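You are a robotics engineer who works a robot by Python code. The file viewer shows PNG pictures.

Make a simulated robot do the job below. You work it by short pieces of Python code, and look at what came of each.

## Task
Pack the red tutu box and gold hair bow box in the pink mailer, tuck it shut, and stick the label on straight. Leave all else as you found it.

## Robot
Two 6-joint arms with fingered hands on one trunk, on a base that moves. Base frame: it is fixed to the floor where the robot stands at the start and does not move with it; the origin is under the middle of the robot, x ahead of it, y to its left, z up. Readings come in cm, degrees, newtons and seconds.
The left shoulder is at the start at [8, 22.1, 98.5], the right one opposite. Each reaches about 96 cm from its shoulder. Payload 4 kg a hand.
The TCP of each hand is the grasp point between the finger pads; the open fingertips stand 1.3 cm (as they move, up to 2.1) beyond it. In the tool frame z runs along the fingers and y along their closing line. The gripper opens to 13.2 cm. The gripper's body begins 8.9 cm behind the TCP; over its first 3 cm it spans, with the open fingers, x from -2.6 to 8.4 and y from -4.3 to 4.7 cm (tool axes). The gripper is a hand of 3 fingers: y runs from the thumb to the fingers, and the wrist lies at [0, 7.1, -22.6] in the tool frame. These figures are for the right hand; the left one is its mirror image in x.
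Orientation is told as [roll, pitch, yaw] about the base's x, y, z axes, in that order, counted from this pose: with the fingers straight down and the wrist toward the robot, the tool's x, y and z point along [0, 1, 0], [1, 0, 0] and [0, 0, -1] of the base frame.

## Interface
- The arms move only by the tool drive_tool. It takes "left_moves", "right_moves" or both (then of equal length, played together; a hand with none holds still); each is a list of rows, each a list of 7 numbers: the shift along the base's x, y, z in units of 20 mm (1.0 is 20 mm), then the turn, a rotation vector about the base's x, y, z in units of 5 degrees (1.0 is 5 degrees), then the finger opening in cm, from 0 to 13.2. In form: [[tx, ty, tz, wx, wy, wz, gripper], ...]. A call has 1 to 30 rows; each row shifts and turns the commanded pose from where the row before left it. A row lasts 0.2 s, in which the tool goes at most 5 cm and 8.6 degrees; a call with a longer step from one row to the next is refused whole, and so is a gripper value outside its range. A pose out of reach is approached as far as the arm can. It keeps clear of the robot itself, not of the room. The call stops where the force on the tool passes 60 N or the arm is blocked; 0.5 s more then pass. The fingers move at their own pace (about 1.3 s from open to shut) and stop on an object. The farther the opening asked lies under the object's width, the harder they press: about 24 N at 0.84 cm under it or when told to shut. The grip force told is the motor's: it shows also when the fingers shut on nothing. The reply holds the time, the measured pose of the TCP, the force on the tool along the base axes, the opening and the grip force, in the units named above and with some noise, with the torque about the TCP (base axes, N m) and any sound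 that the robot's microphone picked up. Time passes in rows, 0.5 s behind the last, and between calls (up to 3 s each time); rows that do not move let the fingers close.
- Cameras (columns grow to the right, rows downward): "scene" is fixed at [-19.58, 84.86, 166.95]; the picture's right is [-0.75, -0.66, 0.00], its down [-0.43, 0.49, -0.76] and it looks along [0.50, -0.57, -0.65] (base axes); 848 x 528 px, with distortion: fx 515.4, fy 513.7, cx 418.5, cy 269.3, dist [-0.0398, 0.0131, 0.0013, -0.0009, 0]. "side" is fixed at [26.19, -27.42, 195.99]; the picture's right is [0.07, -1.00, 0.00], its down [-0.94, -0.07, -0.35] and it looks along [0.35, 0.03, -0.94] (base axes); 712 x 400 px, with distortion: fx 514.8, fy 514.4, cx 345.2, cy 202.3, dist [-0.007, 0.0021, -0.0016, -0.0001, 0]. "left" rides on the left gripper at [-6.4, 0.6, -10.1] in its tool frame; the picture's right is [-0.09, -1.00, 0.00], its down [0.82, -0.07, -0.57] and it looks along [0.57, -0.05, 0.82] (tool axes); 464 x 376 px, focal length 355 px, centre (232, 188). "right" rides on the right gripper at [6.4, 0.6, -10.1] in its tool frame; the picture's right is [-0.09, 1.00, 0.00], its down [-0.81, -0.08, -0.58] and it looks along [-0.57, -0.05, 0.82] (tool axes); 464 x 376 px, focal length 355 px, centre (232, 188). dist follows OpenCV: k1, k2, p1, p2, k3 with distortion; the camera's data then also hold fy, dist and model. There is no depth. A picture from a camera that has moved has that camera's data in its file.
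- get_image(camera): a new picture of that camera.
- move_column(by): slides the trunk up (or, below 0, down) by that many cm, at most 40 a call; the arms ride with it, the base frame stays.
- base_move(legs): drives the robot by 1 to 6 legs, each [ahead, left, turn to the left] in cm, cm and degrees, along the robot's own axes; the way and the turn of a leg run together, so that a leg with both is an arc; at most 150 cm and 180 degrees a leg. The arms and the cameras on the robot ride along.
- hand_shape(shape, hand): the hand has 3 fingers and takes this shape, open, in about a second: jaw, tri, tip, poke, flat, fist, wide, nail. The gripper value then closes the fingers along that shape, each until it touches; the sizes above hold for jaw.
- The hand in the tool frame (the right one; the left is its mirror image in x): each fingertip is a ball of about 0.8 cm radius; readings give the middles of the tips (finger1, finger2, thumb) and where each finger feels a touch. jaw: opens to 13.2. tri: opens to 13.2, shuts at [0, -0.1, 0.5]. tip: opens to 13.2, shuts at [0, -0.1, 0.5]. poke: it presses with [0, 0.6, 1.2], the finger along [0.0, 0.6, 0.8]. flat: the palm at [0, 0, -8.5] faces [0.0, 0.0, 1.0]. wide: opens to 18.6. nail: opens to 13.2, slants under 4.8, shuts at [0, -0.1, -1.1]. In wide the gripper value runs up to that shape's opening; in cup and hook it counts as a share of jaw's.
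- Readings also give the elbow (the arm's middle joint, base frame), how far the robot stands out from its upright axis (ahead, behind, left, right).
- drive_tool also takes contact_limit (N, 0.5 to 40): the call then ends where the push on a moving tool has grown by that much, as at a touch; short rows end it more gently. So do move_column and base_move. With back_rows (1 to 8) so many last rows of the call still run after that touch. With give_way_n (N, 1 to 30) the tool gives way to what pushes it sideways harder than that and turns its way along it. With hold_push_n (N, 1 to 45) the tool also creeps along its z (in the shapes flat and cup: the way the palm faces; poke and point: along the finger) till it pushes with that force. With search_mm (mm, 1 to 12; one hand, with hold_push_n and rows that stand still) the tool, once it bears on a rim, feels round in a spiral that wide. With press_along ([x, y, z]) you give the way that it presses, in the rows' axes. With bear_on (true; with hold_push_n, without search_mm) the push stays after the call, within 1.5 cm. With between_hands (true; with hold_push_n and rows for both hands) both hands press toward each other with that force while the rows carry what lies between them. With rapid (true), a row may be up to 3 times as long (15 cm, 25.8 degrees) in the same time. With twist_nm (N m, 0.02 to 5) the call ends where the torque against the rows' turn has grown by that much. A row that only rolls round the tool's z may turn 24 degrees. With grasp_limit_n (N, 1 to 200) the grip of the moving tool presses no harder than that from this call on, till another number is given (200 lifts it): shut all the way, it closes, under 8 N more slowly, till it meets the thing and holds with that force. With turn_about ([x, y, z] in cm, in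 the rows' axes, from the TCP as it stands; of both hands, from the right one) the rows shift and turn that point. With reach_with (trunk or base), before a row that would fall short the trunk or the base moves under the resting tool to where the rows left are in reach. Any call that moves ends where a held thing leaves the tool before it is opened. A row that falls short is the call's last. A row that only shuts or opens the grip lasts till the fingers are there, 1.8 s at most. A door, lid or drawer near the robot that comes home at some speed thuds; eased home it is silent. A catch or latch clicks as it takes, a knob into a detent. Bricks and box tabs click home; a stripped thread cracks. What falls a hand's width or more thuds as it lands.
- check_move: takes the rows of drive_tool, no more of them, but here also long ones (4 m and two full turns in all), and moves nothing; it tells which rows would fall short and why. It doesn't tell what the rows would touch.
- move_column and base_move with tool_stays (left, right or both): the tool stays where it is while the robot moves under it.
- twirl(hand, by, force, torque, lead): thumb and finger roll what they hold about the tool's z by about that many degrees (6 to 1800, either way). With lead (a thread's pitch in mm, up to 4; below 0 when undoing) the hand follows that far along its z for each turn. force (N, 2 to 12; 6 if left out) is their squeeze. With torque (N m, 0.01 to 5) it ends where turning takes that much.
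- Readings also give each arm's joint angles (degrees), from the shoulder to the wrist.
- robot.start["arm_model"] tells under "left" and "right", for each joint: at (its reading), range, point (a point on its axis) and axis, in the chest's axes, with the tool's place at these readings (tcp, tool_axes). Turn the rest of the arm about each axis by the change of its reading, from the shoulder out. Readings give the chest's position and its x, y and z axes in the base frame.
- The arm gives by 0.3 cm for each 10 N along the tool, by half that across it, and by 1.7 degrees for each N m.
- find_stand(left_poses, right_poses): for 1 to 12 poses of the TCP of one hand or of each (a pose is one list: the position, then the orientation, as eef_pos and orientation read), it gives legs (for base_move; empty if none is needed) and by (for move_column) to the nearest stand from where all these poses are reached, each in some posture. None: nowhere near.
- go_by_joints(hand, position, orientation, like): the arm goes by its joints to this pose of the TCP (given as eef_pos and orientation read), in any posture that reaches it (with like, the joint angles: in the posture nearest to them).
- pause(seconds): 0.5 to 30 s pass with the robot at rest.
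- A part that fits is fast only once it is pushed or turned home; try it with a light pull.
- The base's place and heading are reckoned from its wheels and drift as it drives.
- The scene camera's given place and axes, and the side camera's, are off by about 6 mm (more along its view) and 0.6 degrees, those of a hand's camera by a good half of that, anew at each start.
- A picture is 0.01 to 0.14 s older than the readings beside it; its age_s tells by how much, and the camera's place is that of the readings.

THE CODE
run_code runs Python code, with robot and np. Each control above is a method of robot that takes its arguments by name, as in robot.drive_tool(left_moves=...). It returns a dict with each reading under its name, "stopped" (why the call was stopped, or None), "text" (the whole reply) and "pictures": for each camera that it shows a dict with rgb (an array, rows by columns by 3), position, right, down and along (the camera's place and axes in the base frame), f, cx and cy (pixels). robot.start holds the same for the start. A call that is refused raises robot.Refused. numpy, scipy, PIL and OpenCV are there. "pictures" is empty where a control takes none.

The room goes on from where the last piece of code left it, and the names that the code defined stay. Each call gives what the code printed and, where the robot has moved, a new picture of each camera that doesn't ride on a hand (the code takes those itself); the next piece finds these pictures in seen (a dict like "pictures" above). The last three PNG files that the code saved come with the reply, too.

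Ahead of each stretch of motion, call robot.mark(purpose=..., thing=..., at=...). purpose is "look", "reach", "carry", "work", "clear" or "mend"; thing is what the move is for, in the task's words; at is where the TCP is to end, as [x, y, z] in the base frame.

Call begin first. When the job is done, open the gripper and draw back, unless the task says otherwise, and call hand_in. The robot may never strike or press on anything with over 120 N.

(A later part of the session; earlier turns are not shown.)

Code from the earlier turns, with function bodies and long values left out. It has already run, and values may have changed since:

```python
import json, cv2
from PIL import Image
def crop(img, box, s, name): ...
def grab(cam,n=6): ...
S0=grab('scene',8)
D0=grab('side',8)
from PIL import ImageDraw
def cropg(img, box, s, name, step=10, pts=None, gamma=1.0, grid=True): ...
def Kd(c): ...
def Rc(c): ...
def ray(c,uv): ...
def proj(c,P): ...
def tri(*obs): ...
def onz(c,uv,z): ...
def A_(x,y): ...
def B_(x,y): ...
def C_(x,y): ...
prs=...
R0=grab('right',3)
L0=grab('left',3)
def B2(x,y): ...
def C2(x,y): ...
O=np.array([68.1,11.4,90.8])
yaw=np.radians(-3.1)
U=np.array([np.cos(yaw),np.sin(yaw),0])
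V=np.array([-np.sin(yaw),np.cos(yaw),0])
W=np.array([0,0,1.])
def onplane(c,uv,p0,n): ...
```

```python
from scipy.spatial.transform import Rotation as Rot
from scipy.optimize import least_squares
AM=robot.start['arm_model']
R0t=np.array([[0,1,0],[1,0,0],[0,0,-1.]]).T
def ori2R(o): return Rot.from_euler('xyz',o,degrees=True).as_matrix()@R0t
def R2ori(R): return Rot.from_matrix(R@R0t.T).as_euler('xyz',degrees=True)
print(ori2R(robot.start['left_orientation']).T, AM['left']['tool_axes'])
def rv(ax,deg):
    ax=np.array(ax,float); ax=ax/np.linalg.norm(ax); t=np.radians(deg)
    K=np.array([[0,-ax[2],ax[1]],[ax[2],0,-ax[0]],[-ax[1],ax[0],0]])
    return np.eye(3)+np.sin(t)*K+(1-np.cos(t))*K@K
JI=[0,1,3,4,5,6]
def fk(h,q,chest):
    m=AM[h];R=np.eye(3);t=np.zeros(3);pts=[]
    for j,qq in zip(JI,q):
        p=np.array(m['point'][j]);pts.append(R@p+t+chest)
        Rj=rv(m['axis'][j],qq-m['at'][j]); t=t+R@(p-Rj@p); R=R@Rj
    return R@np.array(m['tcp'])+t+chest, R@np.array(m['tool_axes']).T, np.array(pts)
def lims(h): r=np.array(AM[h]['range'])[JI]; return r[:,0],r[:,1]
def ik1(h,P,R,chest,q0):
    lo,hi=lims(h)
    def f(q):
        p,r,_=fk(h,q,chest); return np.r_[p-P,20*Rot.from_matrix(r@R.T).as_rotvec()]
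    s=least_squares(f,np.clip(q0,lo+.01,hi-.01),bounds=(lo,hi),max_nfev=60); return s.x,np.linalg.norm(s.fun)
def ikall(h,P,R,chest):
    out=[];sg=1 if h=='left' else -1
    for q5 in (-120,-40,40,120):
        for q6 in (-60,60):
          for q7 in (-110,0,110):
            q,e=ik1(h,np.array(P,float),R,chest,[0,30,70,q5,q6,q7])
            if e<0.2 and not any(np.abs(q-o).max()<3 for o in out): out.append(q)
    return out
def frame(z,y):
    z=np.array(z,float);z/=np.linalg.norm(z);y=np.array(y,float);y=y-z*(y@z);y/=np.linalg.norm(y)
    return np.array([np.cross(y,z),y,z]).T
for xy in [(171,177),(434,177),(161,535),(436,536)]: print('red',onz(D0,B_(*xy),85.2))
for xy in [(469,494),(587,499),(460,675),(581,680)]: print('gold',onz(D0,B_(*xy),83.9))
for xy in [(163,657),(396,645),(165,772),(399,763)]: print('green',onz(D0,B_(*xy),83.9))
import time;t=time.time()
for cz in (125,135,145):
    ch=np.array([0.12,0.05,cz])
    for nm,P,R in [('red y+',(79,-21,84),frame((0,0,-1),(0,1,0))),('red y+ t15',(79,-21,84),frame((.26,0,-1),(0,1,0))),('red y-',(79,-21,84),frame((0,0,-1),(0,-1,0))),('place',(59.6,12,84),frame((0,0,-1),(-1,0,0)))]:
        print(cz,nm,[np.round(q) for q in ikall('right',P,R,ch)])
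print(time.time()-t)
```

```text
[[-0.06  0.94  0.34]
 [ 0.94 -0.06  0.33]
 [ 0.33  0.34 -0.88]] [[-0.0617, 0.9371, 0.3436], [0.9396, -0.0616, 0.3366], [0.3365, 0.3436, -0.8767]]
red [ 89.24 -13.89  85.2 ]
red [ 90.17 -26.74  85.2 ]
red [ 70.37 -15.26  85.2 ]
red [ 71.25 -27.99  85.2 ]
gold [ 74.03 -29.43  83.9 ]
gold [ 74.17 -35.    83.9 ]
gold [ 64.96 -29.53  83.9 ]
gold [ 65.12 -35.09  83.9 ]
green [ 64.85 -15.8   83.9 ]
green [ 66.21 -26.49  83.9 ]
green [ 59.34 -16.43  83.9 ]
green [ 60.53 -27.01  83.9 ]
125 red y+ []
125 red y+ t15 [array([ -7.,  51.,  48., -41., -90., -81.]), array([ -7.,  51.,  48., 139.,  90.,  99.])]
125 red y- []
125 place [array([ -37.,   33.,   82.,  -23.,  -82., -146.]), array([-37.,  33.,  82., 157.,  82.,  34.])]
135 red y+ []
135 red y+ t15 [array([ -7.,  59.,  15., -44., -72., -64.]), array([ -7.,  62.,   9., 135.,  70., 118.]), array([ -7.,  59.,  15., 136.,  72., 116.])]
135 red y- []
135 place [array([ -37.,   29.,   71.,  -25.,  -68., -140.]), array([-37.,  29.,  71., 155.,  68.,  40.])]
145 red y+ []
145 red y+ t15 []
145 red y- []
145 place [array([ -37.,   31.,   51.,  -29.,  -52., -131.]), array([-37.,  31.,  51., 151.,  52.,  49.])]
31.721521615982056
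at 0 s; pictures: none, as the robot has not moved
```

```python
def sgn_ang(a,b,ax):
    a=a-ax*(a@ax);b=b-ax*(b@ax); return np.degrees(np.arctan2(np.cross(a,b)@ax,a@b))
def wrap(a): return (a+180)%360-180
GM={}
for h in AM:
    m=AM[h];ax=[np.array(m['axis'][j])/np.linalg.norm(m['axis'][j]) for j in JI];pt=[np.array(m['point'][j]) for j in JI]
    T=np.array(m['tool_axes']).T; u_,s_,v_=np.linalg.svd(T);T=u_@v_
    GM[h]=dict(ax=ax,pt=pt,at=np.array([m['at'][j] for j in JI]),T=T,wt=T.T@(pt[4]-np.array(m['tcp'])))
    print(h,GM[h]['wt'],T.T@ax[5])
def ika(h,P,R,chest,lim=True):
    g=GM[h];ax,pt,at=g['ax'],g['pt'],g['at']
    Wp=np.array(P,float)+R@g['wt']-chest; S=pt[1];E=pt[2];W0=pt[4]
    fw=np.cross([0,0,1.],ax[1]);fw/=np.linalg.norm(fw)
    d1=sgn_ang(fw,Wp-S,ax[0]); R1=rv(ax[0],d1); Wl=R1.T@(Wp-S)
    l1=np.linalg.norm(E-S);l2=np.linalg.norm(W0-E);D=np.linalg.norm(Wl)
    c=(D*D-l1*l1-l2*l2)/(2*l1*l2)
    if abs(c)>1: return []
    d4=np.degrees(np.arccos(c))-sgn_ang(E-S,W0-E,ax[2])
    W1=E-S+rv(ax[2],d4)@(W0-E); d2=sgn_ang(W1,Wl,ax[1])
    R3=R1@rv(ax[1],d2)@rv(ax[2],d4); Q=R3.T@R@g['T'].T
    a7=Q@ax[5]; base6=sgn_ang(ax[3],ax[5],ax[4]); out=[]
    cc=a7@ax[3]
    for sg in (1,-1):
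        d6=sg*np.degrees(np.arccos(np.clip(cc,-1,1)))-base6
        b=rv(ax[4],d6)@ax[5]; d5=sgn_ang(b,a7,ax[3])
        Rr=(rv(ax[3],d5)@rv(ax[4],d6)).T@Q
        d7=sgn_ang(ax[4],Rr@ax[4],ax[5])
        q=wrap(at+np.array([d1,d2,d4,d5,d6,d7])); lo,hi=lims(h)
        if not lim or ((q>=lo-.3)&(q<=hi+.3)).all(): out.append(q)
    return out
def show(h,nm,P,R,cz):
    ch=np.array([0.12,0.05,cz]); s=ika(h,P,R,ch,False)
    print('%-14s'%nm,cz,[np.round(q).astype(int).tolist() for q in s], 'elbow',np.round(fk(h,s[0],ch)[2][2]) if s else '')
F=-U
def BP(f,v,hh): return O+f*F+v*V+hh*W
def sd(a): return np.sin(np.radians(a))
def cd(a): return np.cos(np.radians(a))
for cz in (120,128,136):
    for t in (8,12,16): show('right','red t%d'%t,(79.8,-21,83.8),frame((sd(t)*cd(4),sd(t)*sd(4),-cd(t)),(-sd(4),cd(4),0)),cz)
    show('right','red above',(78,-21,95),frame((sd(12),0,-cd(12)),(0,1,0)),cz)
    show('right','place',BP(8.5,0,-7),frame(V*sd(12)-W*cd(12),F),cz)
    show('right','place above',BP(8.5,0,6),frame(V*sd(12)-W*cd(12),F),cz)
    show('right','gold y',(69.6,-32.2,83.5),frame((0,0,-1),(0,1,0)),cz)
    show('right','gold x',(69.6,-32.2,83.5),frame((0,0,-1),(-1,0,0)),cz)
    for g in (0,30,60,75):
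        d=F*sd(g)+W*cd(g); show('right','tuck %d'%g,BP(0,-2,16.8)+5.5*d,frame(-d,F*cd(g)-W*sd(g)),cz)
    for h,sg in (('right',-1),('left',1)):
      for a in (0,30,60,75):
        d=sg*V*cd(a)+F*sd(a); n=F*cd(a)-sg*V*sd(a)
        show(h,h[0]+' dust %d'%a,BP(0,sg*11.45,9.5)+6*d,frame(-d*cd(25)-W*sd(25),n),cz)
    for yy in (1,-1):
        show('right','label %d'%yy,(44.8,-48.2,89),frame((1,0,0),(0,0,yy)),cz)
        show('right','label put %d'%yy,BP(13,0,3),frame(U*cd(15)-W*sd(15),(0,0,yy)),cz)
    print()
```

```text
left [ -0.     7.07 -22.56] [ 0.    0.64 -0.77]
right [ -0.01   7.07 -22.56] [-0.   -0.64  0.77]
red t8         120 [[-7, 60, 39, 140, 93, 91], [-7, 60, 39, -40, -93, -89]] elbow [ 42. -18. 104.]
red t12        120 [[-7, 55, 48, 139, 93, 91], [-7, 55, 48, -41, -93, -89]] elbow [ 41. -18. 102.]
red t16        120 [[-7, 51, 55, 139, 92, 92], [-7, 51, 55, -41, -92, -88]] elbow [ 39. -18. 100.]
red above      120 [[-7, 59, 60, 137, 107, 84], [-7, 59, 60, -43, -107, -96]] elbow [ 42. -18. 104.]
place          120 [[-34, 31, 92, 165, 85, 37], [-34, 31, 92, -15, -85, -143]] elbow [27. -9. 90.]
place above    120 [[-34, 43, 97, 165, 100, 33], [-34, 43, 97, -15, -100, -147]] elbow [32. -6. 95.]
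gold y         120 [[3, 44, 69, 138, 106, 72], [3, 44, 69, -42, -106, -108]] elbow [ 37. -23.  96.]
gold x         120 [[11, 35, 87, -173, 82, -9], [11, 35, 87, 7, -82, 171]] elbow [ 32. -27.  91.]
tuck 0         120 [[-31, 72, 68, 158, 104, 22], [-31, 72, 68, -22, -104, -158]] elbow [ 40.  -3. 112.]
tuck 30        120 [[-39, 52, 99, 141, 88, 19], [-39, 52, 99, -39, -88, -161]] elbow [ 33.  -2. 100.]
tuck 60        120 [[-46, 32, 112, 120, 59, 31], [-46, 32, 112, -60, -59, -149]] elbow [24. -6. 90.]
tuck 75        120 [[-47, 23, 111, 98, 44, 52], [-47, 23, 111, -82, -44, -128]] elbow [20. -9. 87.]
r dust 0       120 [[4, 32, 99, -133, 75, 38], [4, 32, 99, 47, -75, -142]] elbow [ 31. -24.  90.]
r dust 30      120 [[-5, 18, 124, -171, 71, 68], [-5, 18, 124, 9, -71, -112]] elbow [ 23. -21.  85.]
r dust 60      120 [[-27, 15, 129, 140, 81, 97], [-27, 15, 129, -40, -81, -83]] elbow [ 20. -16.  85.]
r dust 75      120 [[-36, 18, 123, 119, 91, 109], [-36, 18, 123, -61, -91, -71]] elbow [ 20. -13.  86.]
l dust 0       120 [[27, 46, 72, -113, 88, 14], [27, 46, 72, 67, -88, -166]] elbow [35. 35. 97.]
l dust 30      120 [[26, 27, 108, -135, 77, 41], [26, 27, 108, 45, -77, -139]] elbow [26. 31. 88.]
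l dust 60      120 [[15, 14, 130, -175, 73, 70], [15, 14, 130, 5, -73, -110]] elbow [20. 25. 85.]
l dust 75      120 [[4, 11, 134, 160, 76, 85], [4, 11, 134, -20, -76, -95]] elbow [19. 23. 84.]
label 1        120 [[61, -8, 128, -138, 90, 130], [61, -8, 128, 42, -90, -50]] elbow [  7. -20.  82.]
label put 1    120 [[-52, 20, 112, 150, 108, -140], [-52, 20, 112, -30, -108, 40]] elbow [18. -9. 86.]
label -1       120 [[61, -13, 108, -48, 65, -105], [61, -13, 108, 132, -65, 75]] elbow [  6. -18.  83.]
label put -1   120 [[-56, 9, 103, 74, 54, 80], [-56, 9, 103, -106, -54, -100]] elbow [ 13. -14.  84.]

red t8         128 [] elbow 
red t12        128 [[-7, 55, 35, 139, 82, 100], [-7, 55, 35, -41, -82, -80]] elbow [ 41. -18. 110.]
red t16        128 [[-7, 50, 44, 139, 83, 100], [-7, 50, 44, -41, -83, -80]] elbow [ 39. -18. 107.]
red above      128 [[-7, 54, 56, 138, 101, 90], [-7, 54, 56, -42, -101, -90]] elbow [ 40. -18. 109.]
place          128 [[-34, 27, 86, 164, 74, 40], [-34, 27, 86, -16, -74, -140]] elbow [ 25. -11.  96.]
place above    128 [[-34, 35, 95, 165, 91, 36], [-34, 35, 95, -15, -91, -144]] elbow [ 29.  -8. 100.]
gold y         128 [[3, 41, 61, 140, 98, 80], [3, 41, 61, -40, -98, -100]] elbow [ 35. -23. 102.]
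gold x         128 [[11, 30, 80, -173, 71, -10], [11, 30, 80, 7, -71, 170]] elbow [ 30. -26.  98.]
tuck 0         128 [[-31, 62, 73, 159, 100, 24], [-31, 62, 73, -21, -100, -156]] elbow [ 38.  -4. 114.]
tuck 30        128 [[-39, 43, 101, 140, 82, 24], [-39, 43, 101, -40, -82, -156]] elbow [ 30.  -4. 103.]
tuck 60        128 [[-46, 23, 109, 113, 54, 43], [-46, 23, 109, -67, -54, -137]] elbow [21. -9. 95.]
tuck 75        128 [[-47, 17, 105, 86, 44, 69], [-47, 17, 105, -94, -44, -111]] elbow [ 18. -12.  93.]
r dust 0       128 [[4, 26, 94, -130, 68, 29], [4, 26, 94, 50, -68, -151]] elbow [ 28. -24.  96.]
r dust 30      128 [[-5, 10, 118, -170, 58, 65], [-5, 10, 118, 10, -58, -115]] elbow [ 18. -21.  92.]
r dust 60      128 [[-27, 6, 123, 137, 70, 107], [-27, 6, 123, -43, -70, -73]] elbow [ 15. -19.  91.]
r dust 75      128 [[-36, 10, 117, 119, 85, 120], [-36, 10, 117, -61, -85, -60]] elbow [ 16. -16.  92.]
l dust 0       128 [[27, 42, 66, -112, 84, 5], [27, 42, 66, 68, -84, -175]] elbow [ 33.  35. 103.]
l dust 30      128 [[26, 21, 103, -132, 69, 32], [26, 21, 103, 48, -69, -148]] elbow [23. 30. 94.]
l dust 60      128 [[15, 5, 124, -174, 59, 69], [15, 5, 124, 6, -59, -111]] elbow [15. 24. 91.]
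l dust 75      128 [[4, 2, 128, 158, 62, 91], [4, 2, 128, -22, -62, -89]] elbow [13. 22. 91.]
label 1        128 [[61, -12, 118, -137, 80, 121], [61, -12, 118, 43, -80, -59]] elbow [  6. -18.  91.]
label put 1    128 [[-52, 14, 106, 152, 97, -134], [-52, 14, 106, -28, -97, 46]] elbow [ 16. -12.  93.]
label -1       128 [[61, -11, 93, -44, 74, -115], [61, -11, 93, 136, -74, 65]] elbow [  6. -19.  90.]
label put -1   128 [[-56, 7, 92, 66, 59, 95], [-56, 7, 92, -114, -59, -85]] elbow [ 13. -15.  91.]

red t8         136 [] elbow 
red t12        136 [] elbow 
red t16        136 [] elbow 
red above      136 [[-7, 51, 48, 139, 92, 97], [-7, 51, 48, -41, -92, -83]] elbow [ 39. -18. 115.]
place          136 [[-34, 24, 76, 163, 62, 44], [-34, 24, 76, -17, -62, -136]] elbow [ 24. -12. 103.]
place above    136 [[-34, 29, 90, 165, 81, 38], [-34, 29, 90, -15, -81, -142]] elbow [ 26. -10. 105.]
gold y         136 [[3, 41, 48, 140, 87, 88], [3, 41, 48, -40, -88, -92]] elbow [ 36. -23. 110.]
gold x         136 [[11, 28, 70, -172, 59, -12], [11, 28, 70, 8, -59, 168]] elbow [ 29. -26. 105.]
tuck 0         136 [[-31, 54, 74, 159, 94, 26], [-31, 54, 74, -21, -94, -154]] elbow [ 36.  -5. 117.]
tuck 30        136 [[-39, 34, 100, 139, 75, 30], [-39, 34, 100, -41, -75, -150]] elbow [ 27.  -7. 107.]
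tuck 60        136 [[-46, 17, 103, 104, 50, 58], [-46, 17, 103, -76, -50, -122]] elbow [ 18. -12. 101.]
tuck 75        136 [[-47, 13, 97, 74, 46, 87], [-47, 13, 97, -106, -46, -93]] elbow [ 16. -13. 100.]
r dust 0       136 [[4, 22, 86, -125, 61, 18], [4, 22, 86, 55, -61, -162]] elbow [ 25. -23. 103.]
r dust 30      136 [[-5, 4, 110, -168, 45, 62], [-5, 4, 110, 12, -45, -118]] elbow [ 15. -21.  99.]
r dust 60      136 [[-27, 0, 115, 133, 61, 118], [-27, 0, 115, -47, -61, -62]] elbow [ 12. -20.  99.]
r dust 75      136 [[-36, 5, 109, 117, 78, 132], [-36, 5, 109, -63, -78, -48]] elbow [ 14. -18.  99.]
l dust 0       136 [[27, 40, 56, -111, 80, -7], [27, 40, 56, 69, -80, 174]] elbow [ 32.  34. 110.]
l dust 30      136 [[26, 16, 95, -128, 61, 22], [26, 16, 95, 52, -61, -158]] elbow [ 21.  28. 101.]
l dust 60      136 [[15, -1, 116, -173, 45, 67], [15, -1, 116, 7, -45, -113]] elbow [11. 23. 99.]
l dust 75      136 [[4, -4, 120, 153, 49, 98], [4, -4, 120, -27, -49, -82]] elbow [ 9. 22. 98.]
label 1        136 [[61, -13, 105, -134, 70, 111], [61, -13, 105, 46, -70, -69]] elbow [  6. -18.  99.]
label put 1    136 [[-52, 11, 97, 152, 86, -128], [-52, 11, 97, -28, -86, 52]] elbow [ 15. -14. 100.]
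label -1       136 [[61, -7, 74, -43, 84, -125], [61, -7, 74, 137, -84, 55]] elbow [  8. -22.  98.]
label put -1   136 [[-56, 8, 78, 60, 65, 108], [-56, 8, 78, -120, -65, -71]] elbow [ 13. -15.  99.]
at 0 s; pictures: none, as the robot has not moved
```

```python
ST=dict(robot.start)
def upd(r,verbose=True):
    global ST
    for k,v in r.items():
        if k!='pictures': ST[k]=v
    if verbose: print(r['text'])
    return r
def pose(h): return np.array(ST[h+'_eef_pos'],float), ori2R(ST[h+'_orientation'])
def qnow(h): return np.array(ST[h+'_joint angles'])[JI]
def chest(): return np.array(ST['chest position'],float)
def q7(q): return [q[0],q[1],0.0,q[2],q[3],q[4],q[5]]
ry=4.1
Rred=frame((sd(12)*cd(ry),sd(12)*sd(ry),-cd(12)),(-sd(ry),cd(ry),0))
Pred=np.array([80.0,-21.0,83.9])
Pab=Pred-Rred[:,2]*11
robot.mark(purpose='reach',thing='red tutu box',at=Pab.tolist())
upd(robot.move_column(by=26))
qq=[q for q in ika('right',Pab,Rred,chest()) if q[4]<0][0]; print(qq)
try:
    upd(robot.go_by_joints(hand='right',position=Pab.tolist(),orientation=R2ori(Rred).tolist(),like=[float(x) for x in q7(qq)]))
except robot.Refused as e: print('refused',e)
```

```text
t: 3.9
left_eef_pos: [28.09, 42.8, 71.37]
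left_orientation: [21.4, -19.4, -3.7]
left_wrist_force: [-0.6, -0.1, 0.5]
left_wrist_torque: [0.01, 0.01, -0.02]
left_width: 13.19
left_gripper_force: 0.0
left_shape: jaw
left_fingertips: [[-1.18, 7.33, 0.5], [1.15, 7.45, 0.43], [0.04, -7.57, 0.39]]
left_joint angles: [33.2, -22.9, 0.0, 128.1, -28.4, -110.8, -35.0]
left_elbow: [-1.28, 15.79, 88.43]
right_eef_pos: [27.44, -20.17, 130.28]
right_orientation: [-0.1, 0.0, 0.0]
right_wrist_force: [-0.8, -0.2, -0.4]
right_wrist_torque: [0.03, 0.0, 0.04]
right_width: 13.18
right_gripper_force: 0.0
right_shape: jaw
right_fingertips: [[1.18, 7.45, 0.51], [-1.19, 7.38, 0.52], [-0.02, -7.53, 0.39]]
right_joint angles: [-4.3, 78.1, 0.0, 127.0, -3.0, 115.0, 2.0]
right_elbow: [45.22, -19.28, 120.2]
trunk travel left (down, up): [-49.7, 34.3]
robot x, y, heading: [0.41, 0.02, -0.2]
stands out: [52.6, 29.0, 44.7, 29.7]
chest position: [0.23, 0.06, 124.3]
chest axes: [[1.0, 0.0, -0.0018], [0.0, 1.0, -0.0002], [0.0018, 0.0002, 1.0]]
[  -6.72   53.7    62.03  -41.63 -102.1   -97.18]
t: 11.9
left_eef_pos: [28.07, 42.82, 71.41]
left_orientation: [21.3, -19.4, -3.7]
left_wrist_force: [-0.2, 1.0, 0.3]
left_wrist_torque: [0.01, 0.01, -0.03]
left_width: 13.19
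left_gripper_force: 0.0
left_shape: jaw
left_fingertips: [[-1.18, 7.33, 0.5], [1.15, 7.45, 0.43], [0.04, -7.57, 0.39]]
left_joint angles: [33.3, -23.0, 0.0, 128.3, -28.4, -110.8, -35.1]
left_elbow: [-1.28, 15.79, 88.43]
right_eef_pos: [77.67, -21.13, 94.6]
right_orientation: [-11.9, -0.1, 94.1]
right_wrist_force: [-0.2, -0.1, -0.3]
right_wrist_torque: [-0.02, 0.03, 0.01]
right_width: 13.18
right_gripper_force: 0.0
right_shape: jaw
right_fingertips: [[1.18, 7.45, 0.51], [-1.19, 7.38, 0.52], [-0.02, -7.53, 0.39]]
right_joint angles: [-6.7, 53.5, 0.0, 62.9, -41.5, -102.5, -97.5]
right_elbow: [40.25, -18.32, 104.96]
trunk travel left (down, up): [-49.7, 34.3]
robot x, y, heading: [0.41, 0.02, -0.2]
stands out: [79.4, 29.0, 44.7, 30.0]
chest position: [0.41, 0.02, 124.36]
chest axes: [[1.0, 0.0, -0.0024], [0.0, 1.0, -0.0003], [0.0024, 0.0003, 1.0]]
at 12 s; pictures: scene, side
```

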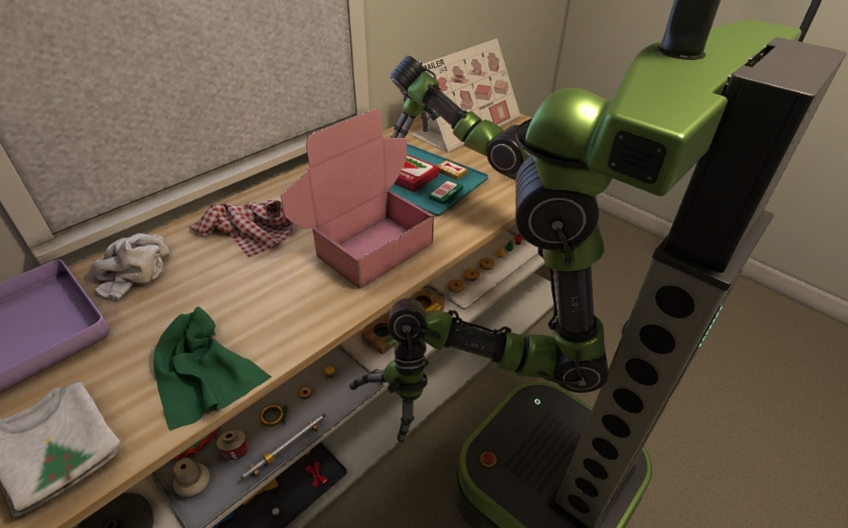

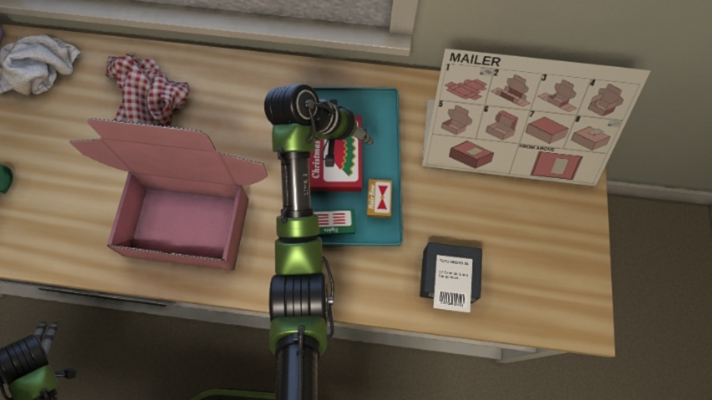

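```python
upd(robot.hand_shape(shape='wide',hand='right'),False)
print(ST['right_width'],ST['right_fingertips'],ST['right_eef_pos'],ST['right_orientation'])
R1=grab('right',4);S1=grab('scene',4);D1=grab('side',4)
red=np.array([[89.24,-13.89,85.2],[90.17,-26.74,85.2],[71.25,-27.99,85.2],[70.37,-15.26,85.2]])
print(proj(R1,red))
cropg(R1['rgb'],(0,0,464,376),2.5,'a.png',step=20,pts=proj(R1,red),gamma=0.8)
def tips(h):
    P,R=pose(h); return P+np.array(ST[h+'_fingertips'])@R.T
T1=tips('right');T1L=tips('left');print(T1,T1L)
cropg(D1['rgb'],(260,75,400,200),8,'b.png',pts=proj(D1,T1),gamma=0.7)
cropg(S1['rgb'],(370,50,490,170),8,'c.png',pts=proj(S1,T1),gamma=0.7)
```

```text
18.52 [[1.22, 10.11, -1.13], [-1.21, 10.06, -1.23], [0.0, -10.35, -1.4]] [77.67, -21.14, 94.61] [-12.0, -0.1, 94.1]
[[ 326.24  191.  ]
 [ 158.69  203.9 ]
 [  43.05 -112.95]
 [ 378.62 -153.77]]
[[ 75.52 -11.16  95.48]
 [ 77.88 -11.04  96.08]
 [ 78.12 -31.49  95.96]] [[35.21 41.44 73.  ]
 [35.16 43.59 73.9 ]
 [21.07 43.45 68.57]]
at 13 s; pictures: scene, side, a.png, b.png, c.png
```

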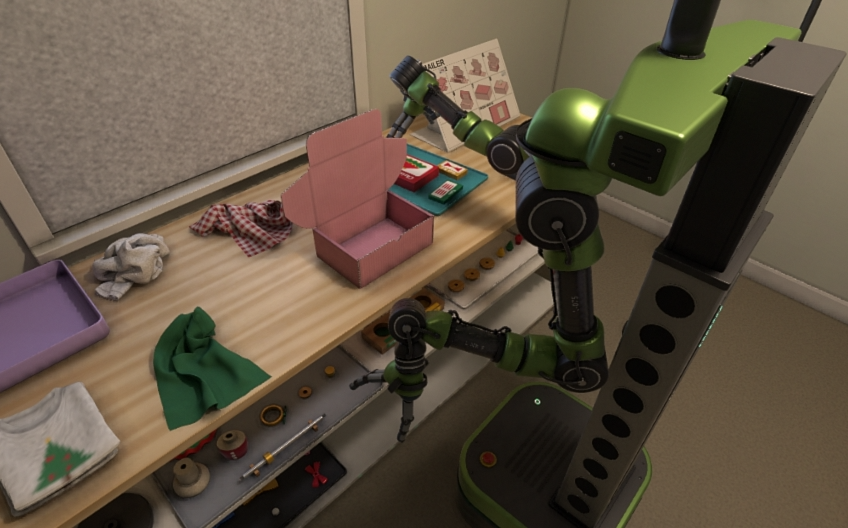

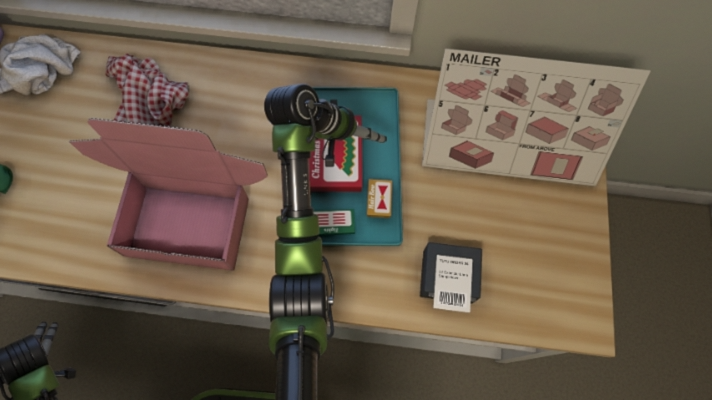

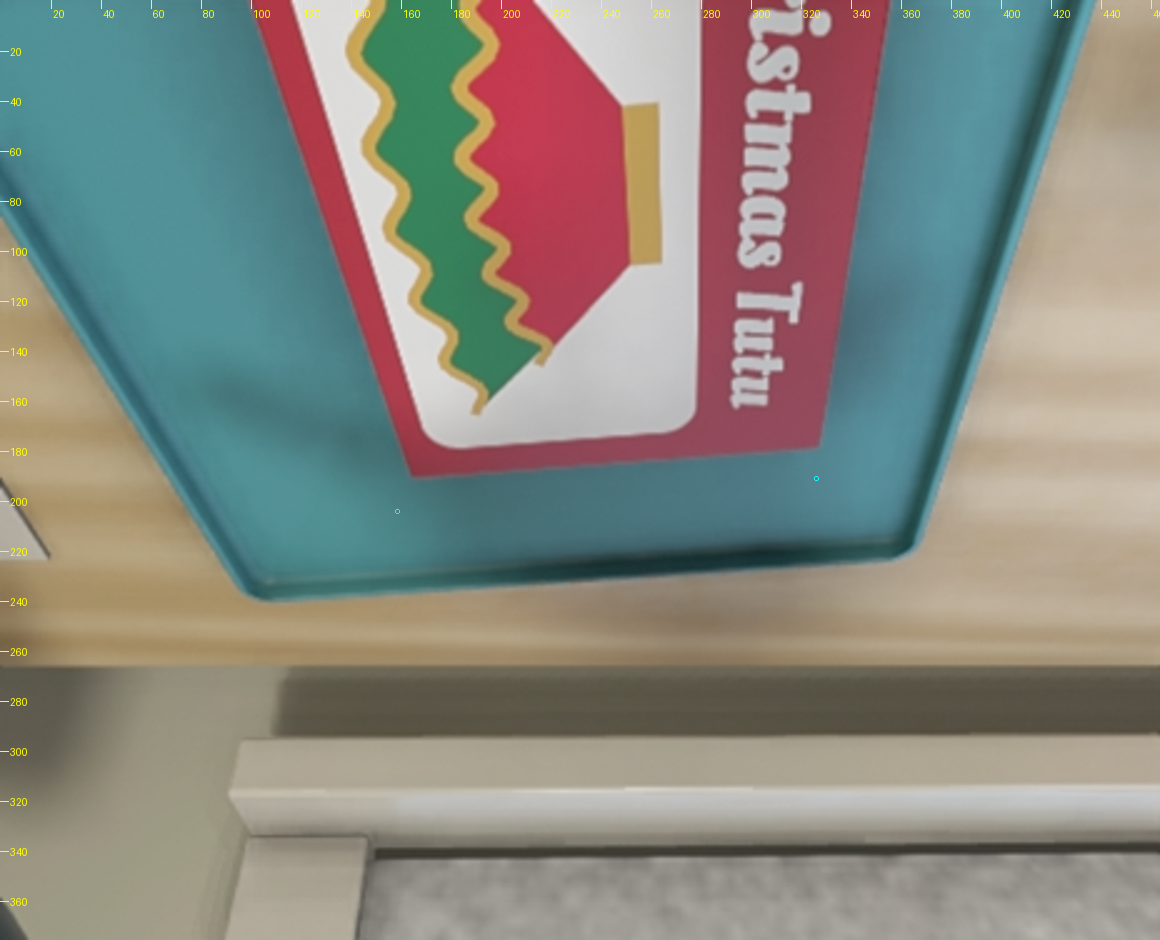

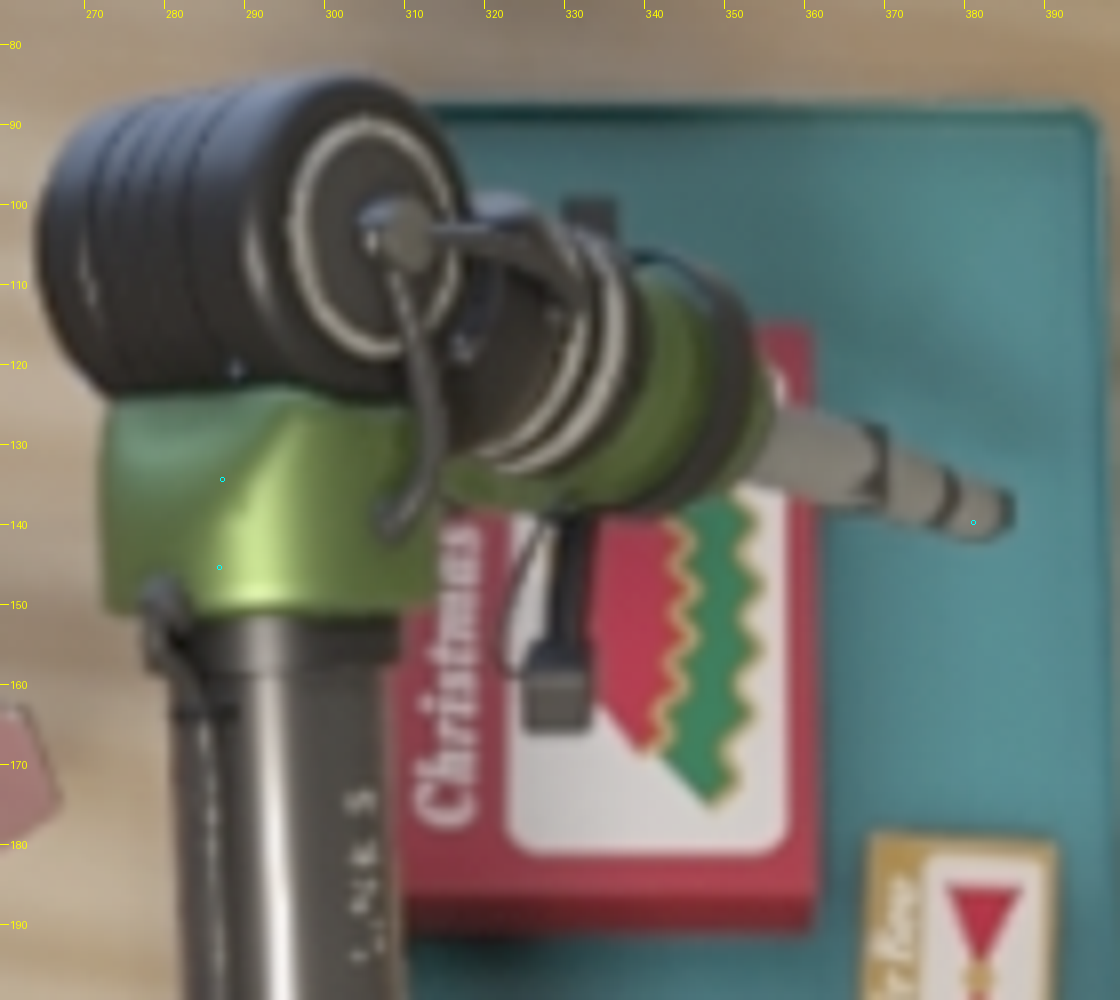

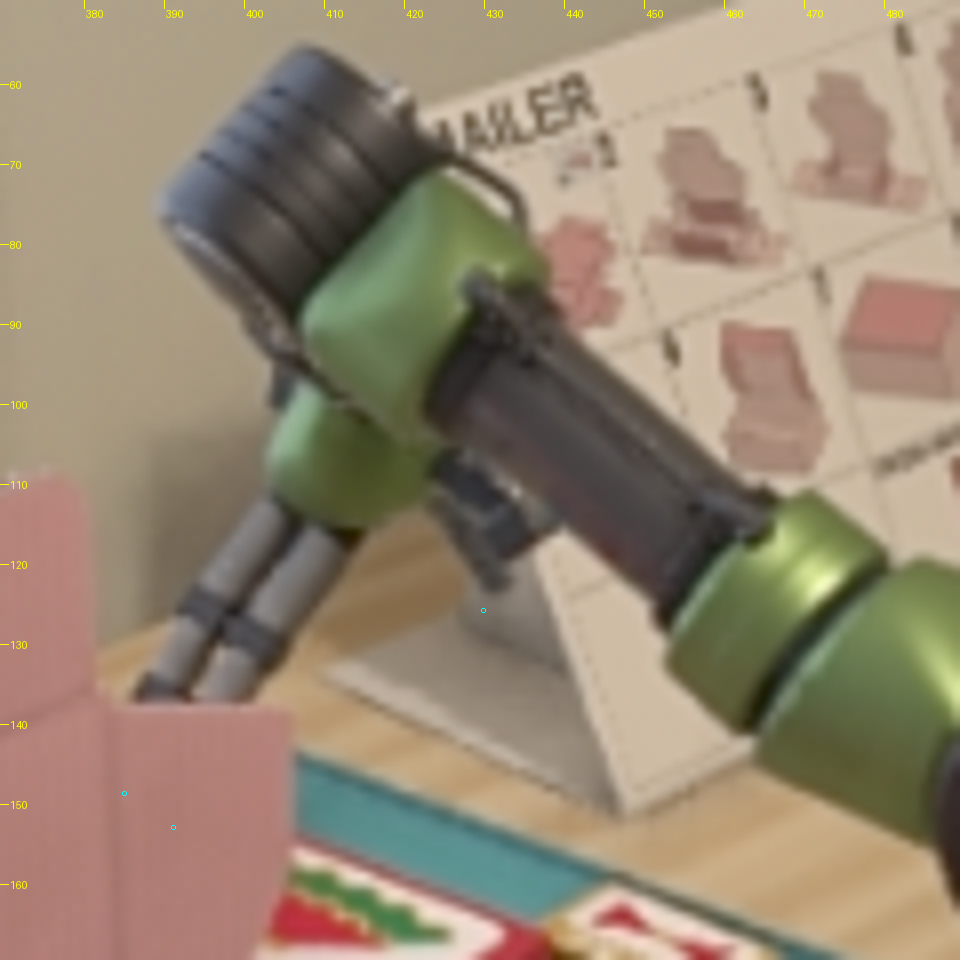

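```python
def tipsof(st,h):
    return np.array(st[h+'_eef_pos'])+np.array(st[h+'_fingertips'])@ori2R(st[h+'_orientation']).T
T0=tipsof(robot.start,'right');T0L=tipsof(robot.start,'left')
def panel(items,name,half=14,s=12,gamma=0.55,cols=4):
    ims=[]
    for c,P in items:
        uv=proj(c,P); m=uv.mean(0).round().astype(int)
        cropg(c['rgb'],(m[0]-half,m[1]-half,m[0]+half,m[1]+half),s,'/tmp/t.png',step=5,pts=uv,gamma=gamma)
        ims.append(np.array(Image.open('/tmp/t.png'))); print(uv.round(1).tolist())
    while len(ims)%cols: ims.append(ims[0]*0)
    Image.fromarray(np.vstack([np.hstack(ims[i:i+cols]) for i in range(0,len(ims),cols)])).save(name)
panel([(S0,T0[:2]),(S0,T0[2:]),(S0,T0L[:2]),(S0,T0L[2:]),(S1,T1[2:]),(S1,T1L[:2]),(S1,T1L[2:]),(D0,T0L[:2]),(D1,T1L[:2]),(D1,T1[2:])],'a.png')
```

```text
[[529.9, 163.2], [535.2, 159.9]]
[[587.1, 181.8]]
[[369.2, 449.9], [363.0, 454.0]]
[[405.2, 499.8]]
[[429.9, 125.9]]
[[362.2, 388.4], [354.9, 392.2]]
[[403.6, 443.6]]
[[103.3, 338.9], [94.3, 338.2]]
[[54.7, 328.4], [43.5, 327.4]]
[[381.2, 139.8]]
at 13 s; pictures: t.png, a.png
```

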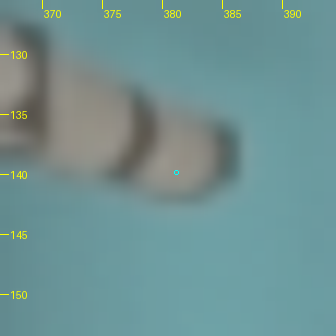

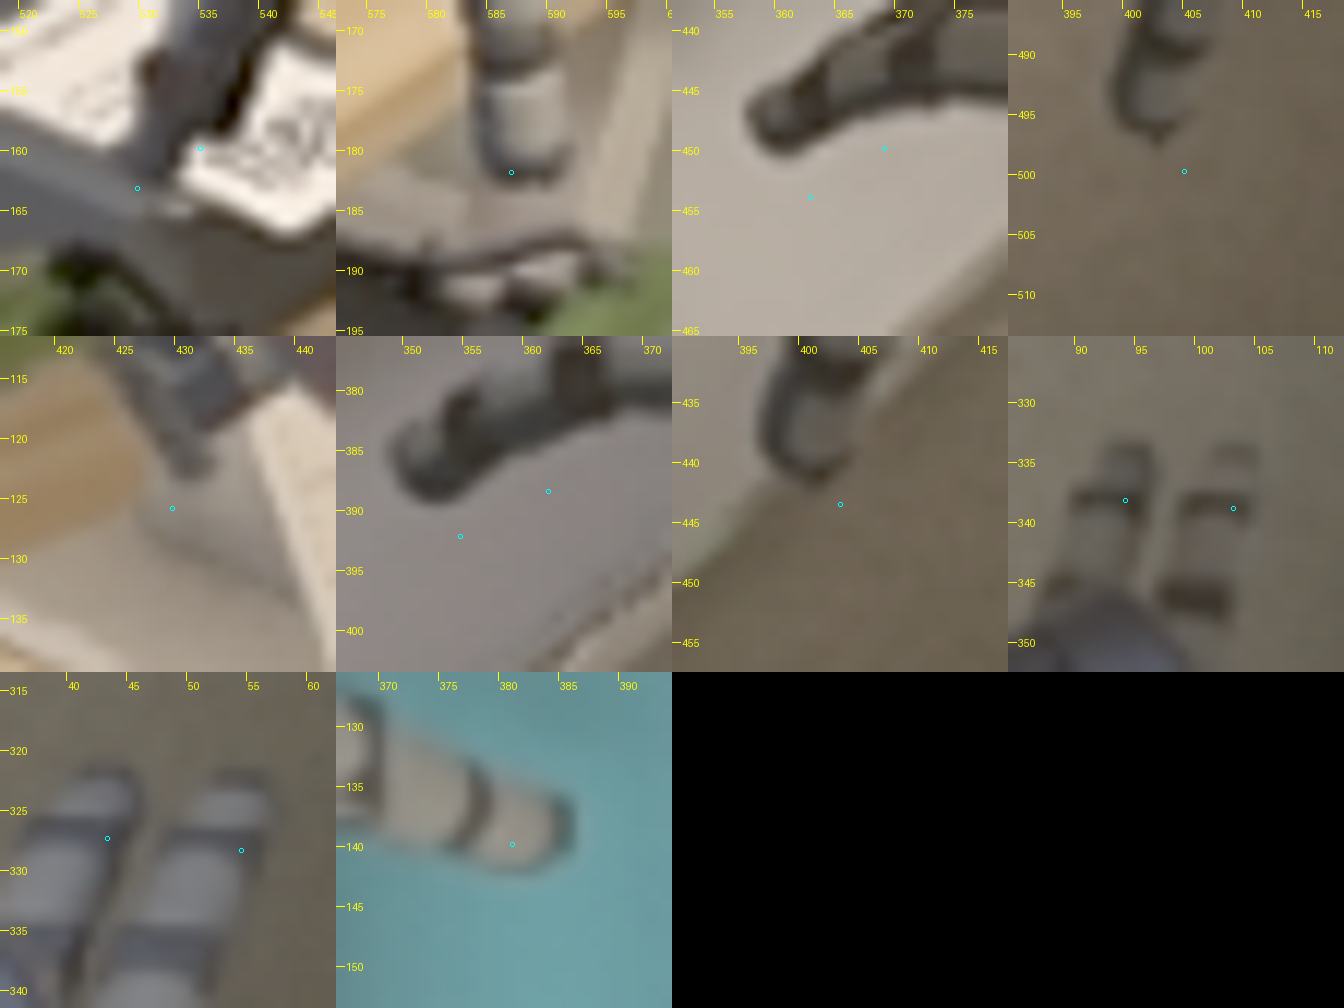

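```python
for c in (S0,S1): c['name']='scene'
for c in (D0,D1): c['name']='side'
for c in (R0,R1): c['name']='right'
L0['name']='left'
CN=['scene','side','right','left']
CAL={n:np.zeros(6) for n in CN}
def cor(c,x=None):
    x=CAL[c['name']] if x is None else x
    R=Rc(c); R2=Rot.from_rotvec(np.radians(x[3:])).as_matrix()@R
    d=dict(c); d['position']=np.array(c['position'])+R.T@x[:3]; d['right'],d['down'],d['along']=R2; return d
_grab=grab
def grab(cam,n=4):
    p=_grab(cam,n); p['name']=cam; return p
KN=[(S0,T0[0],(530.8,159.8),1.0),(S0,T0[1],(535.8,156.3),1.0),(S0,T0[2],(588,179),.7),(S0,T0L[1],(360.7,447.3),.7),(S0,T0L[2],(402.2,493.3),.7),
(S1,T1[2],(431.1,120.8),.7),(S1,T1L[1],(352.7,385.6),.7),(S1,T1L[2],(400.8,437.7),.7),
(D0,T0L[0],(103.5,335.8),.7),(D0,T0L[1],(94.2,335.5),.7),(D1,T1L[0],(54.2,324.6),.7),(D1,T1L[1],(43,324),.7),(D1,T1[2],(382.3,138.8),.7)]
PT={k:[(D0,a,.6),(S0,b,.6)] for k,(a,b) in prs.items() if k not in('tuck L','tuck R','Rflap tip2','tray nl','gold fl top','gold fr top')}
PT['lab NL']=[(D0,C2(332,830),.6),(S0,B2(535,476),.6)]
PT['lab NR']=[(D0,C2(703,878),.6),(S0,B2(668,385),.6)]
def H_(x,y,s=2.5): return (x/s-.5,y/s-.5)
PT['red FL']=[(D0,B_(171,177),.6),(R1,H_(820,447),1.)]
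PT['red FR']=[(D0,B_(434,177),.6),(R1,H_(412,477),1.)]
PT['belt a']=[(D0,B_(265,311),.6),(R1,H_(662,262),1.)]
PT['belt b']=[(D0,B_(265,389),.6),(R1,H_(659,102),1.)]
SAMEZ=[['red FL','red FR','belt a','belt b','red near-left top','red near-right top'],['FL top','FR top','BL top','BR top'],['FL bot','FR bot'],['lab NL','lab NR'],['lid TL','lid TR']]
def projf(c,P):
    Q=Rc(c)@(P-c['position']);x,y=Q[0]/Q[2],Q[1]/Q[2];d=c.get('dist')
    if d is not None:
        r2=x*x+y*y;k=1+d[0]*r2+d[1]*r2*r2
        x,y=x*k+2*d[2]*x*y+d[3]*(r2+2*x*x),y*k+d[2]*(r2+2*y*y)+2*d[3]*x*y
    return np.array([c['f']*x+c['cx'],c.get('fy',c['f'])*y+c['cy']])
def BA():
    global X3
    names=list(PT); P0=[tri(*[(cor(c),uv) for c,uv,s in PT[k]])[0] for k in names]
    x0=np.r_[np.concatenate([CAL[n] for n in CN]),np.ravel(P0)]
    sig=np.r_[[.5,.5,.9,.5,.5,.5]*2,[.3,.3,.4,.35,.35,.35]*2]
    def f(x):
        cal={n:x[6*i:6*i+6] for i,n in enumerate(CN)};Ps=dict(zip(names,x[24:].reshape(-1,3)));cc={}
        def g(c):
            if id(c) not in cc: cc[id(c)]=cor(c,cal[c['name']])
            return cc[id(c)]
        r=[x[:24]/sig]
        for c,P,uv,s in KN: r.append((projf(g(c),P)-uv)/s)
        for k in names:
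            for c,uv,s in PT[k]: r.append((projf(g(c),Ps[k])-uv)/s)
        for grp in SAMEZ:
            z=np.array([Ps[k][2] for k in grp]); r.append((z-z.mean())/0.1)
        return np.concatenate(r)
    s=least_squares(f,x0,loss='soft_l1',f_scale=1.5)
    for i,n in enumerate(CN): CAL[n]=s.x[6*i:6*i+6]; print(n,CAL[n])
    X3=dict(zip(names,s.x[24:].reshape(-1,3)))
    for k in names: print(k,X3[k],[np.round(projf(cor(c),X3[k])-uv,1).tolist() for c,uv,_ in PT[k]])
    print([np.round(projf(cor(c),P)-uv,1).tolist() for c,P,uv,_ in KN])
BA()
```

```text
scene [ 0.06  0.15 -0.23  0.49 -0.03  0.74]
side [0.1  0.13 0.3  0.12 0.13 0.34]
right [-0.02  0.06  0.18  0.04 -0.04  0.11]
left [ 0.  0. -0. -0. -0.  0.]
FL top [51.41 25.64 89.25] [[-0.1, -0.1], [0.1, -0.0]]
FR top [50.22 -0.2  89.25] [[-0.1, -0.0], [0.1, -0.1]]
BL top [68.68 24.88 89.28] [[0.1, -0.1], [0.0, 0.2]]
BR top [67.43 -1.   89.26] [[0.1, 0.1], [-0.2, -0.1]]
FL bot [51.41 25.64 80.33] [[-0.2, -0.4], [0.4, 0.1]]
FR bot [50.17 -0.19 80.35] [[-0.0, -0.3], [0.3, 0.3]]
lid TL [ 68.5   23.43 106.3 ] [[0.1, 0.1], [-0.1, 0.1]]
lid TR [ 67.49   0.36 106.25] [[-0.1, 0.0], [0.0, -0.3]]
Lflap tip [ 69.    31.75 102.59] [[0.0, 0.1], [-0.1, -0.1]]
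Rflap tip [ 67.19  -7.96 102.56] [[0.1, 0.4], [-0.5, -0.2]]
Lflap tip2 [68.9  31.84 96.8 ] [[0.0, 0.1], [-0.1, -0.1]]
red near-left top [ 70.55 -14.97  83.57] [[0.1, -0.1], [0.0, 0.2]]
red near-right top [ 71.52 -27.8   83.54] [[-0.1, -0.0], [0.1, -0.3]]
red near-left bot [ 70.44 -14.96  80.97] [[-0.1, -0.2], [0.2, 0.1]]
gold nl top [ 65.16 -29.43  82.15] [[0.0, 0.1], [-0.2, -0.1]]
gold nr top [ 65.46 -35.05  82.01] [[-0.0, -0.1], [0.1, 0.0]]
card [ 79.22 -42.11  80.82] [[0.0, 0.0], [-0.0, -0.0]]
lab NL [ 43.92 -44.41  87.56] [[0.0, 0.2], [-0.3, -0.2]]
lab NR [ 43.6  -52.1   87.58] [[0.0, -0.1], [0.2, 0.2]]
red FL [ 89.62 -13.45  83.57] [[-0.0, -0.1], [-0.1, -0.2]]
red FR [ 90.55 -26.49  83.56] [[0.2, 0.2], [0.2, 0.2]]
belt a [ 82.61 -18.79  83.56] [[0.1, -0.1], [0.1, -0.1]]
belt b [ 78.41 -19.07  83.56] [[-0.3, 0.1], [-0.2, 0.1]]
[[-0.0, -0.1], [0.3, 0.1], [-0.4, 0.0], [-0.2, 0.1], [-0.3, 0.1], [0.2, 0.2], [0.3, 0.2], [0.1, -0.3], [-0.3, 0.2], [-0.1, -0.2], [0.2, 0.5], [0.2, 0.1], [0.1, -0.6]]
at 13 s; pictures: none, as the robot has not moved
```

```python
from scipy.interpolate import PchipInterpolator, CubicSpline
def dense(wps,N=400):
    # wps: list of (P,R,g); smooth path through them
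    Ps=np.array([w[0] for w in wps],float);G=np.array([w[2] for w in wps],float)
    Q=[Rot.from_matrix(w[1]).as_quat() for w in wps]
    for i in range(1,len(Q)):
        if Q[i]@Q[i-1]<0: Q[i]=-Q[i]
    Q=np.array(Q)
    d=[max(np.linalg.norm(Ps[i+1]-Ps[i])/4,np.degrees(Rot.from_matrix(wps[i+1][1]@wps[i][1].T).magnitude())/7.5,1e-2) for i in range(len(wps)-1)]
    t=np.r_[0,np.cumsum(d)];tt=np.linspace(0,t[-1],N)
    return PchipInterpolator(t,Ps)(tt),Rot.from_quat(PchipInterpolator(t,Q)(tt)),PchipInterpolator(t,G)(tt)
def sample(wps,v=3.5,w=7.0,n=None,ease=True):
    P,R,G=dense(wps)
    c=np.maximum(np.linalg.norm(np.diff(P,axis=0),axis=1)/v,np.degrees((R[1:]*R[:-1].inv()).magnitude())/w)+1e-6
    c=np.r_[0,np.cumsum(c)]
    if n is None: n=int(np.ceil(c[-1]))+(2 if ease else 0)
    st=np.ones(n)
    if ease and n>=4: st[0]=st[-1]=.35; st[1]=st[-2]=.75
    s=np.r_[0,np.cumsum(st)];s=s/s[-1]*c[-1];u=np.interp(s,c,np.arange(len(c)))
    i=np.clip(u.astype(int),0,len(c)-2);fr=u-i
    out=[]
    for a,b in zip(i,fr):
        Rr=Rot.from_rotvec((R[a+1]*R[a].inv()).as_rotvec()*b)*R[a]
        out.append((P[a]*(1-b)+P[a+1]*b,Rr.as_matrix(),G[a]*(1-b)+G[a+1]*b))
    return out
def rows(path):
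    return [[*map(float,(b[0]-a[0])/2),*map(float,np.degrees(Rot.from_matrix(b[1]@a[1].T).as_rotvec())/5),float(max(b[2],0))] for a,b in zip(path[:-1],path[1:])]
def chk(h,path,ch=None,v=False):
    ch=chest() if ch is None else ch; lo,hi=lims(h);qs=[]
    for P,R,g in path:
        s=[q for q in ika(h,P,R,ch,False) if q[4]<0]
        if not s: print('UNREACH',P);return None
        qs.append(s[0])
    qs=np.array(qs); print(h,'rows',len(path)-1,'qmin',qs.min(0).round(),'qmax',qs.max(0).round(),'margin',np.minimum(qs-lo,hi-qs).min(0).round(),'maxstep',np.abs(np.diff(qs,axis=0)).max().round(1))
    if v: print(qs.round())
    return qs
GR={'right':18.6,'left':13.2}
def cur(h): P,R=pose(h); return (P,R,GR[h])
def brief(r):
    keep=[l for l in r['text'].split('\n') if not any(k in l for k in ('elbow','trunk travel','robot x','stands out','chest','_shape'))]
    print('\n'.join(keep)); print('stopped:',r['stopped'])
def drive(right=None,left=None,hold=0,quiet=False,**kw):
    a={}
    for h,p in (('right',right),('left',left)):
        if p is not None:
            rw=rows(p); rw+= [[0,0,0,0,0,0,rw[-1][6]]]*hold; a[h+'_moves']=rw; GR[h]=rw[-1][6]
    r=upd(robot.drive_tool(**a,**kw),False)
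    if not quiet:
        keep=[l for l in r['text'].split('\n') if not any(k in l for k in ('elbow','trunk travel','robot x','stands out','chest','_shape')) and not (l.startswith('left_') and left is None) and not (l.startswith('right_') and right is None)]
        print('\n'.join(keep))
    print('stopped:',r['stopped'])
    return r
ry=4.25
Rred=frame((sd(12)*cd(ry),sd(12)*sd(ry),-cd(12)),(-sd(ry),cd(ry),0))
Pred=np.array([80.4,-20.7,82.8])
p=sample([cur('right'),(Pred,Rred,16.0)],v=2.5); chk('right',p)
robot.mark(purpose='reach',thing='red tutu box',at=Pred.tolist())
drive(right=p)
print(tips('right'))
R2=grab('right',2); cropg(R2['rgb'],(0,0,464,376),2,'a.png',step=20,gamma=0.8)
```

```text
right rows 7 qmin [  -7.   53.   38.  -42. -102.  -97.] qmax [ -7.  55.  63. -40. -86. -83.] margin [100.  69.  36. 122.  13.  75.] maxstep 5.3
t: 14.8
right_eef_pos: [80.52, -20.82, 82.82]
right_orientation: [-11.9, -0.1, 94.1]
right_wrist_force: [0.0, -0.9, 0.3]
right_wrist_torque: [0.02, -0.03, -0.02]
right_width: 15.96
right_gripper_force: 0.1
right_fingertips: [[1.19, 8.84, -0.39], [-1.22, 8.72, -0.29], [-0.02, -8.81, -0.41]]
right_joint angles: [-6.8, 55.9, 0.0, 38.1, -40.5, -85.6, -82.8]
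right joints allow a turn about the tool's z of: [10.0, -80.0]
stopped: None
[[ 78.65 -12.09  82.97]
 [ 81.03 -12.04  83.37]
 [ 81.09 -29.61  83.21]]
at 15 s; pictures: scene, side, a.png
```

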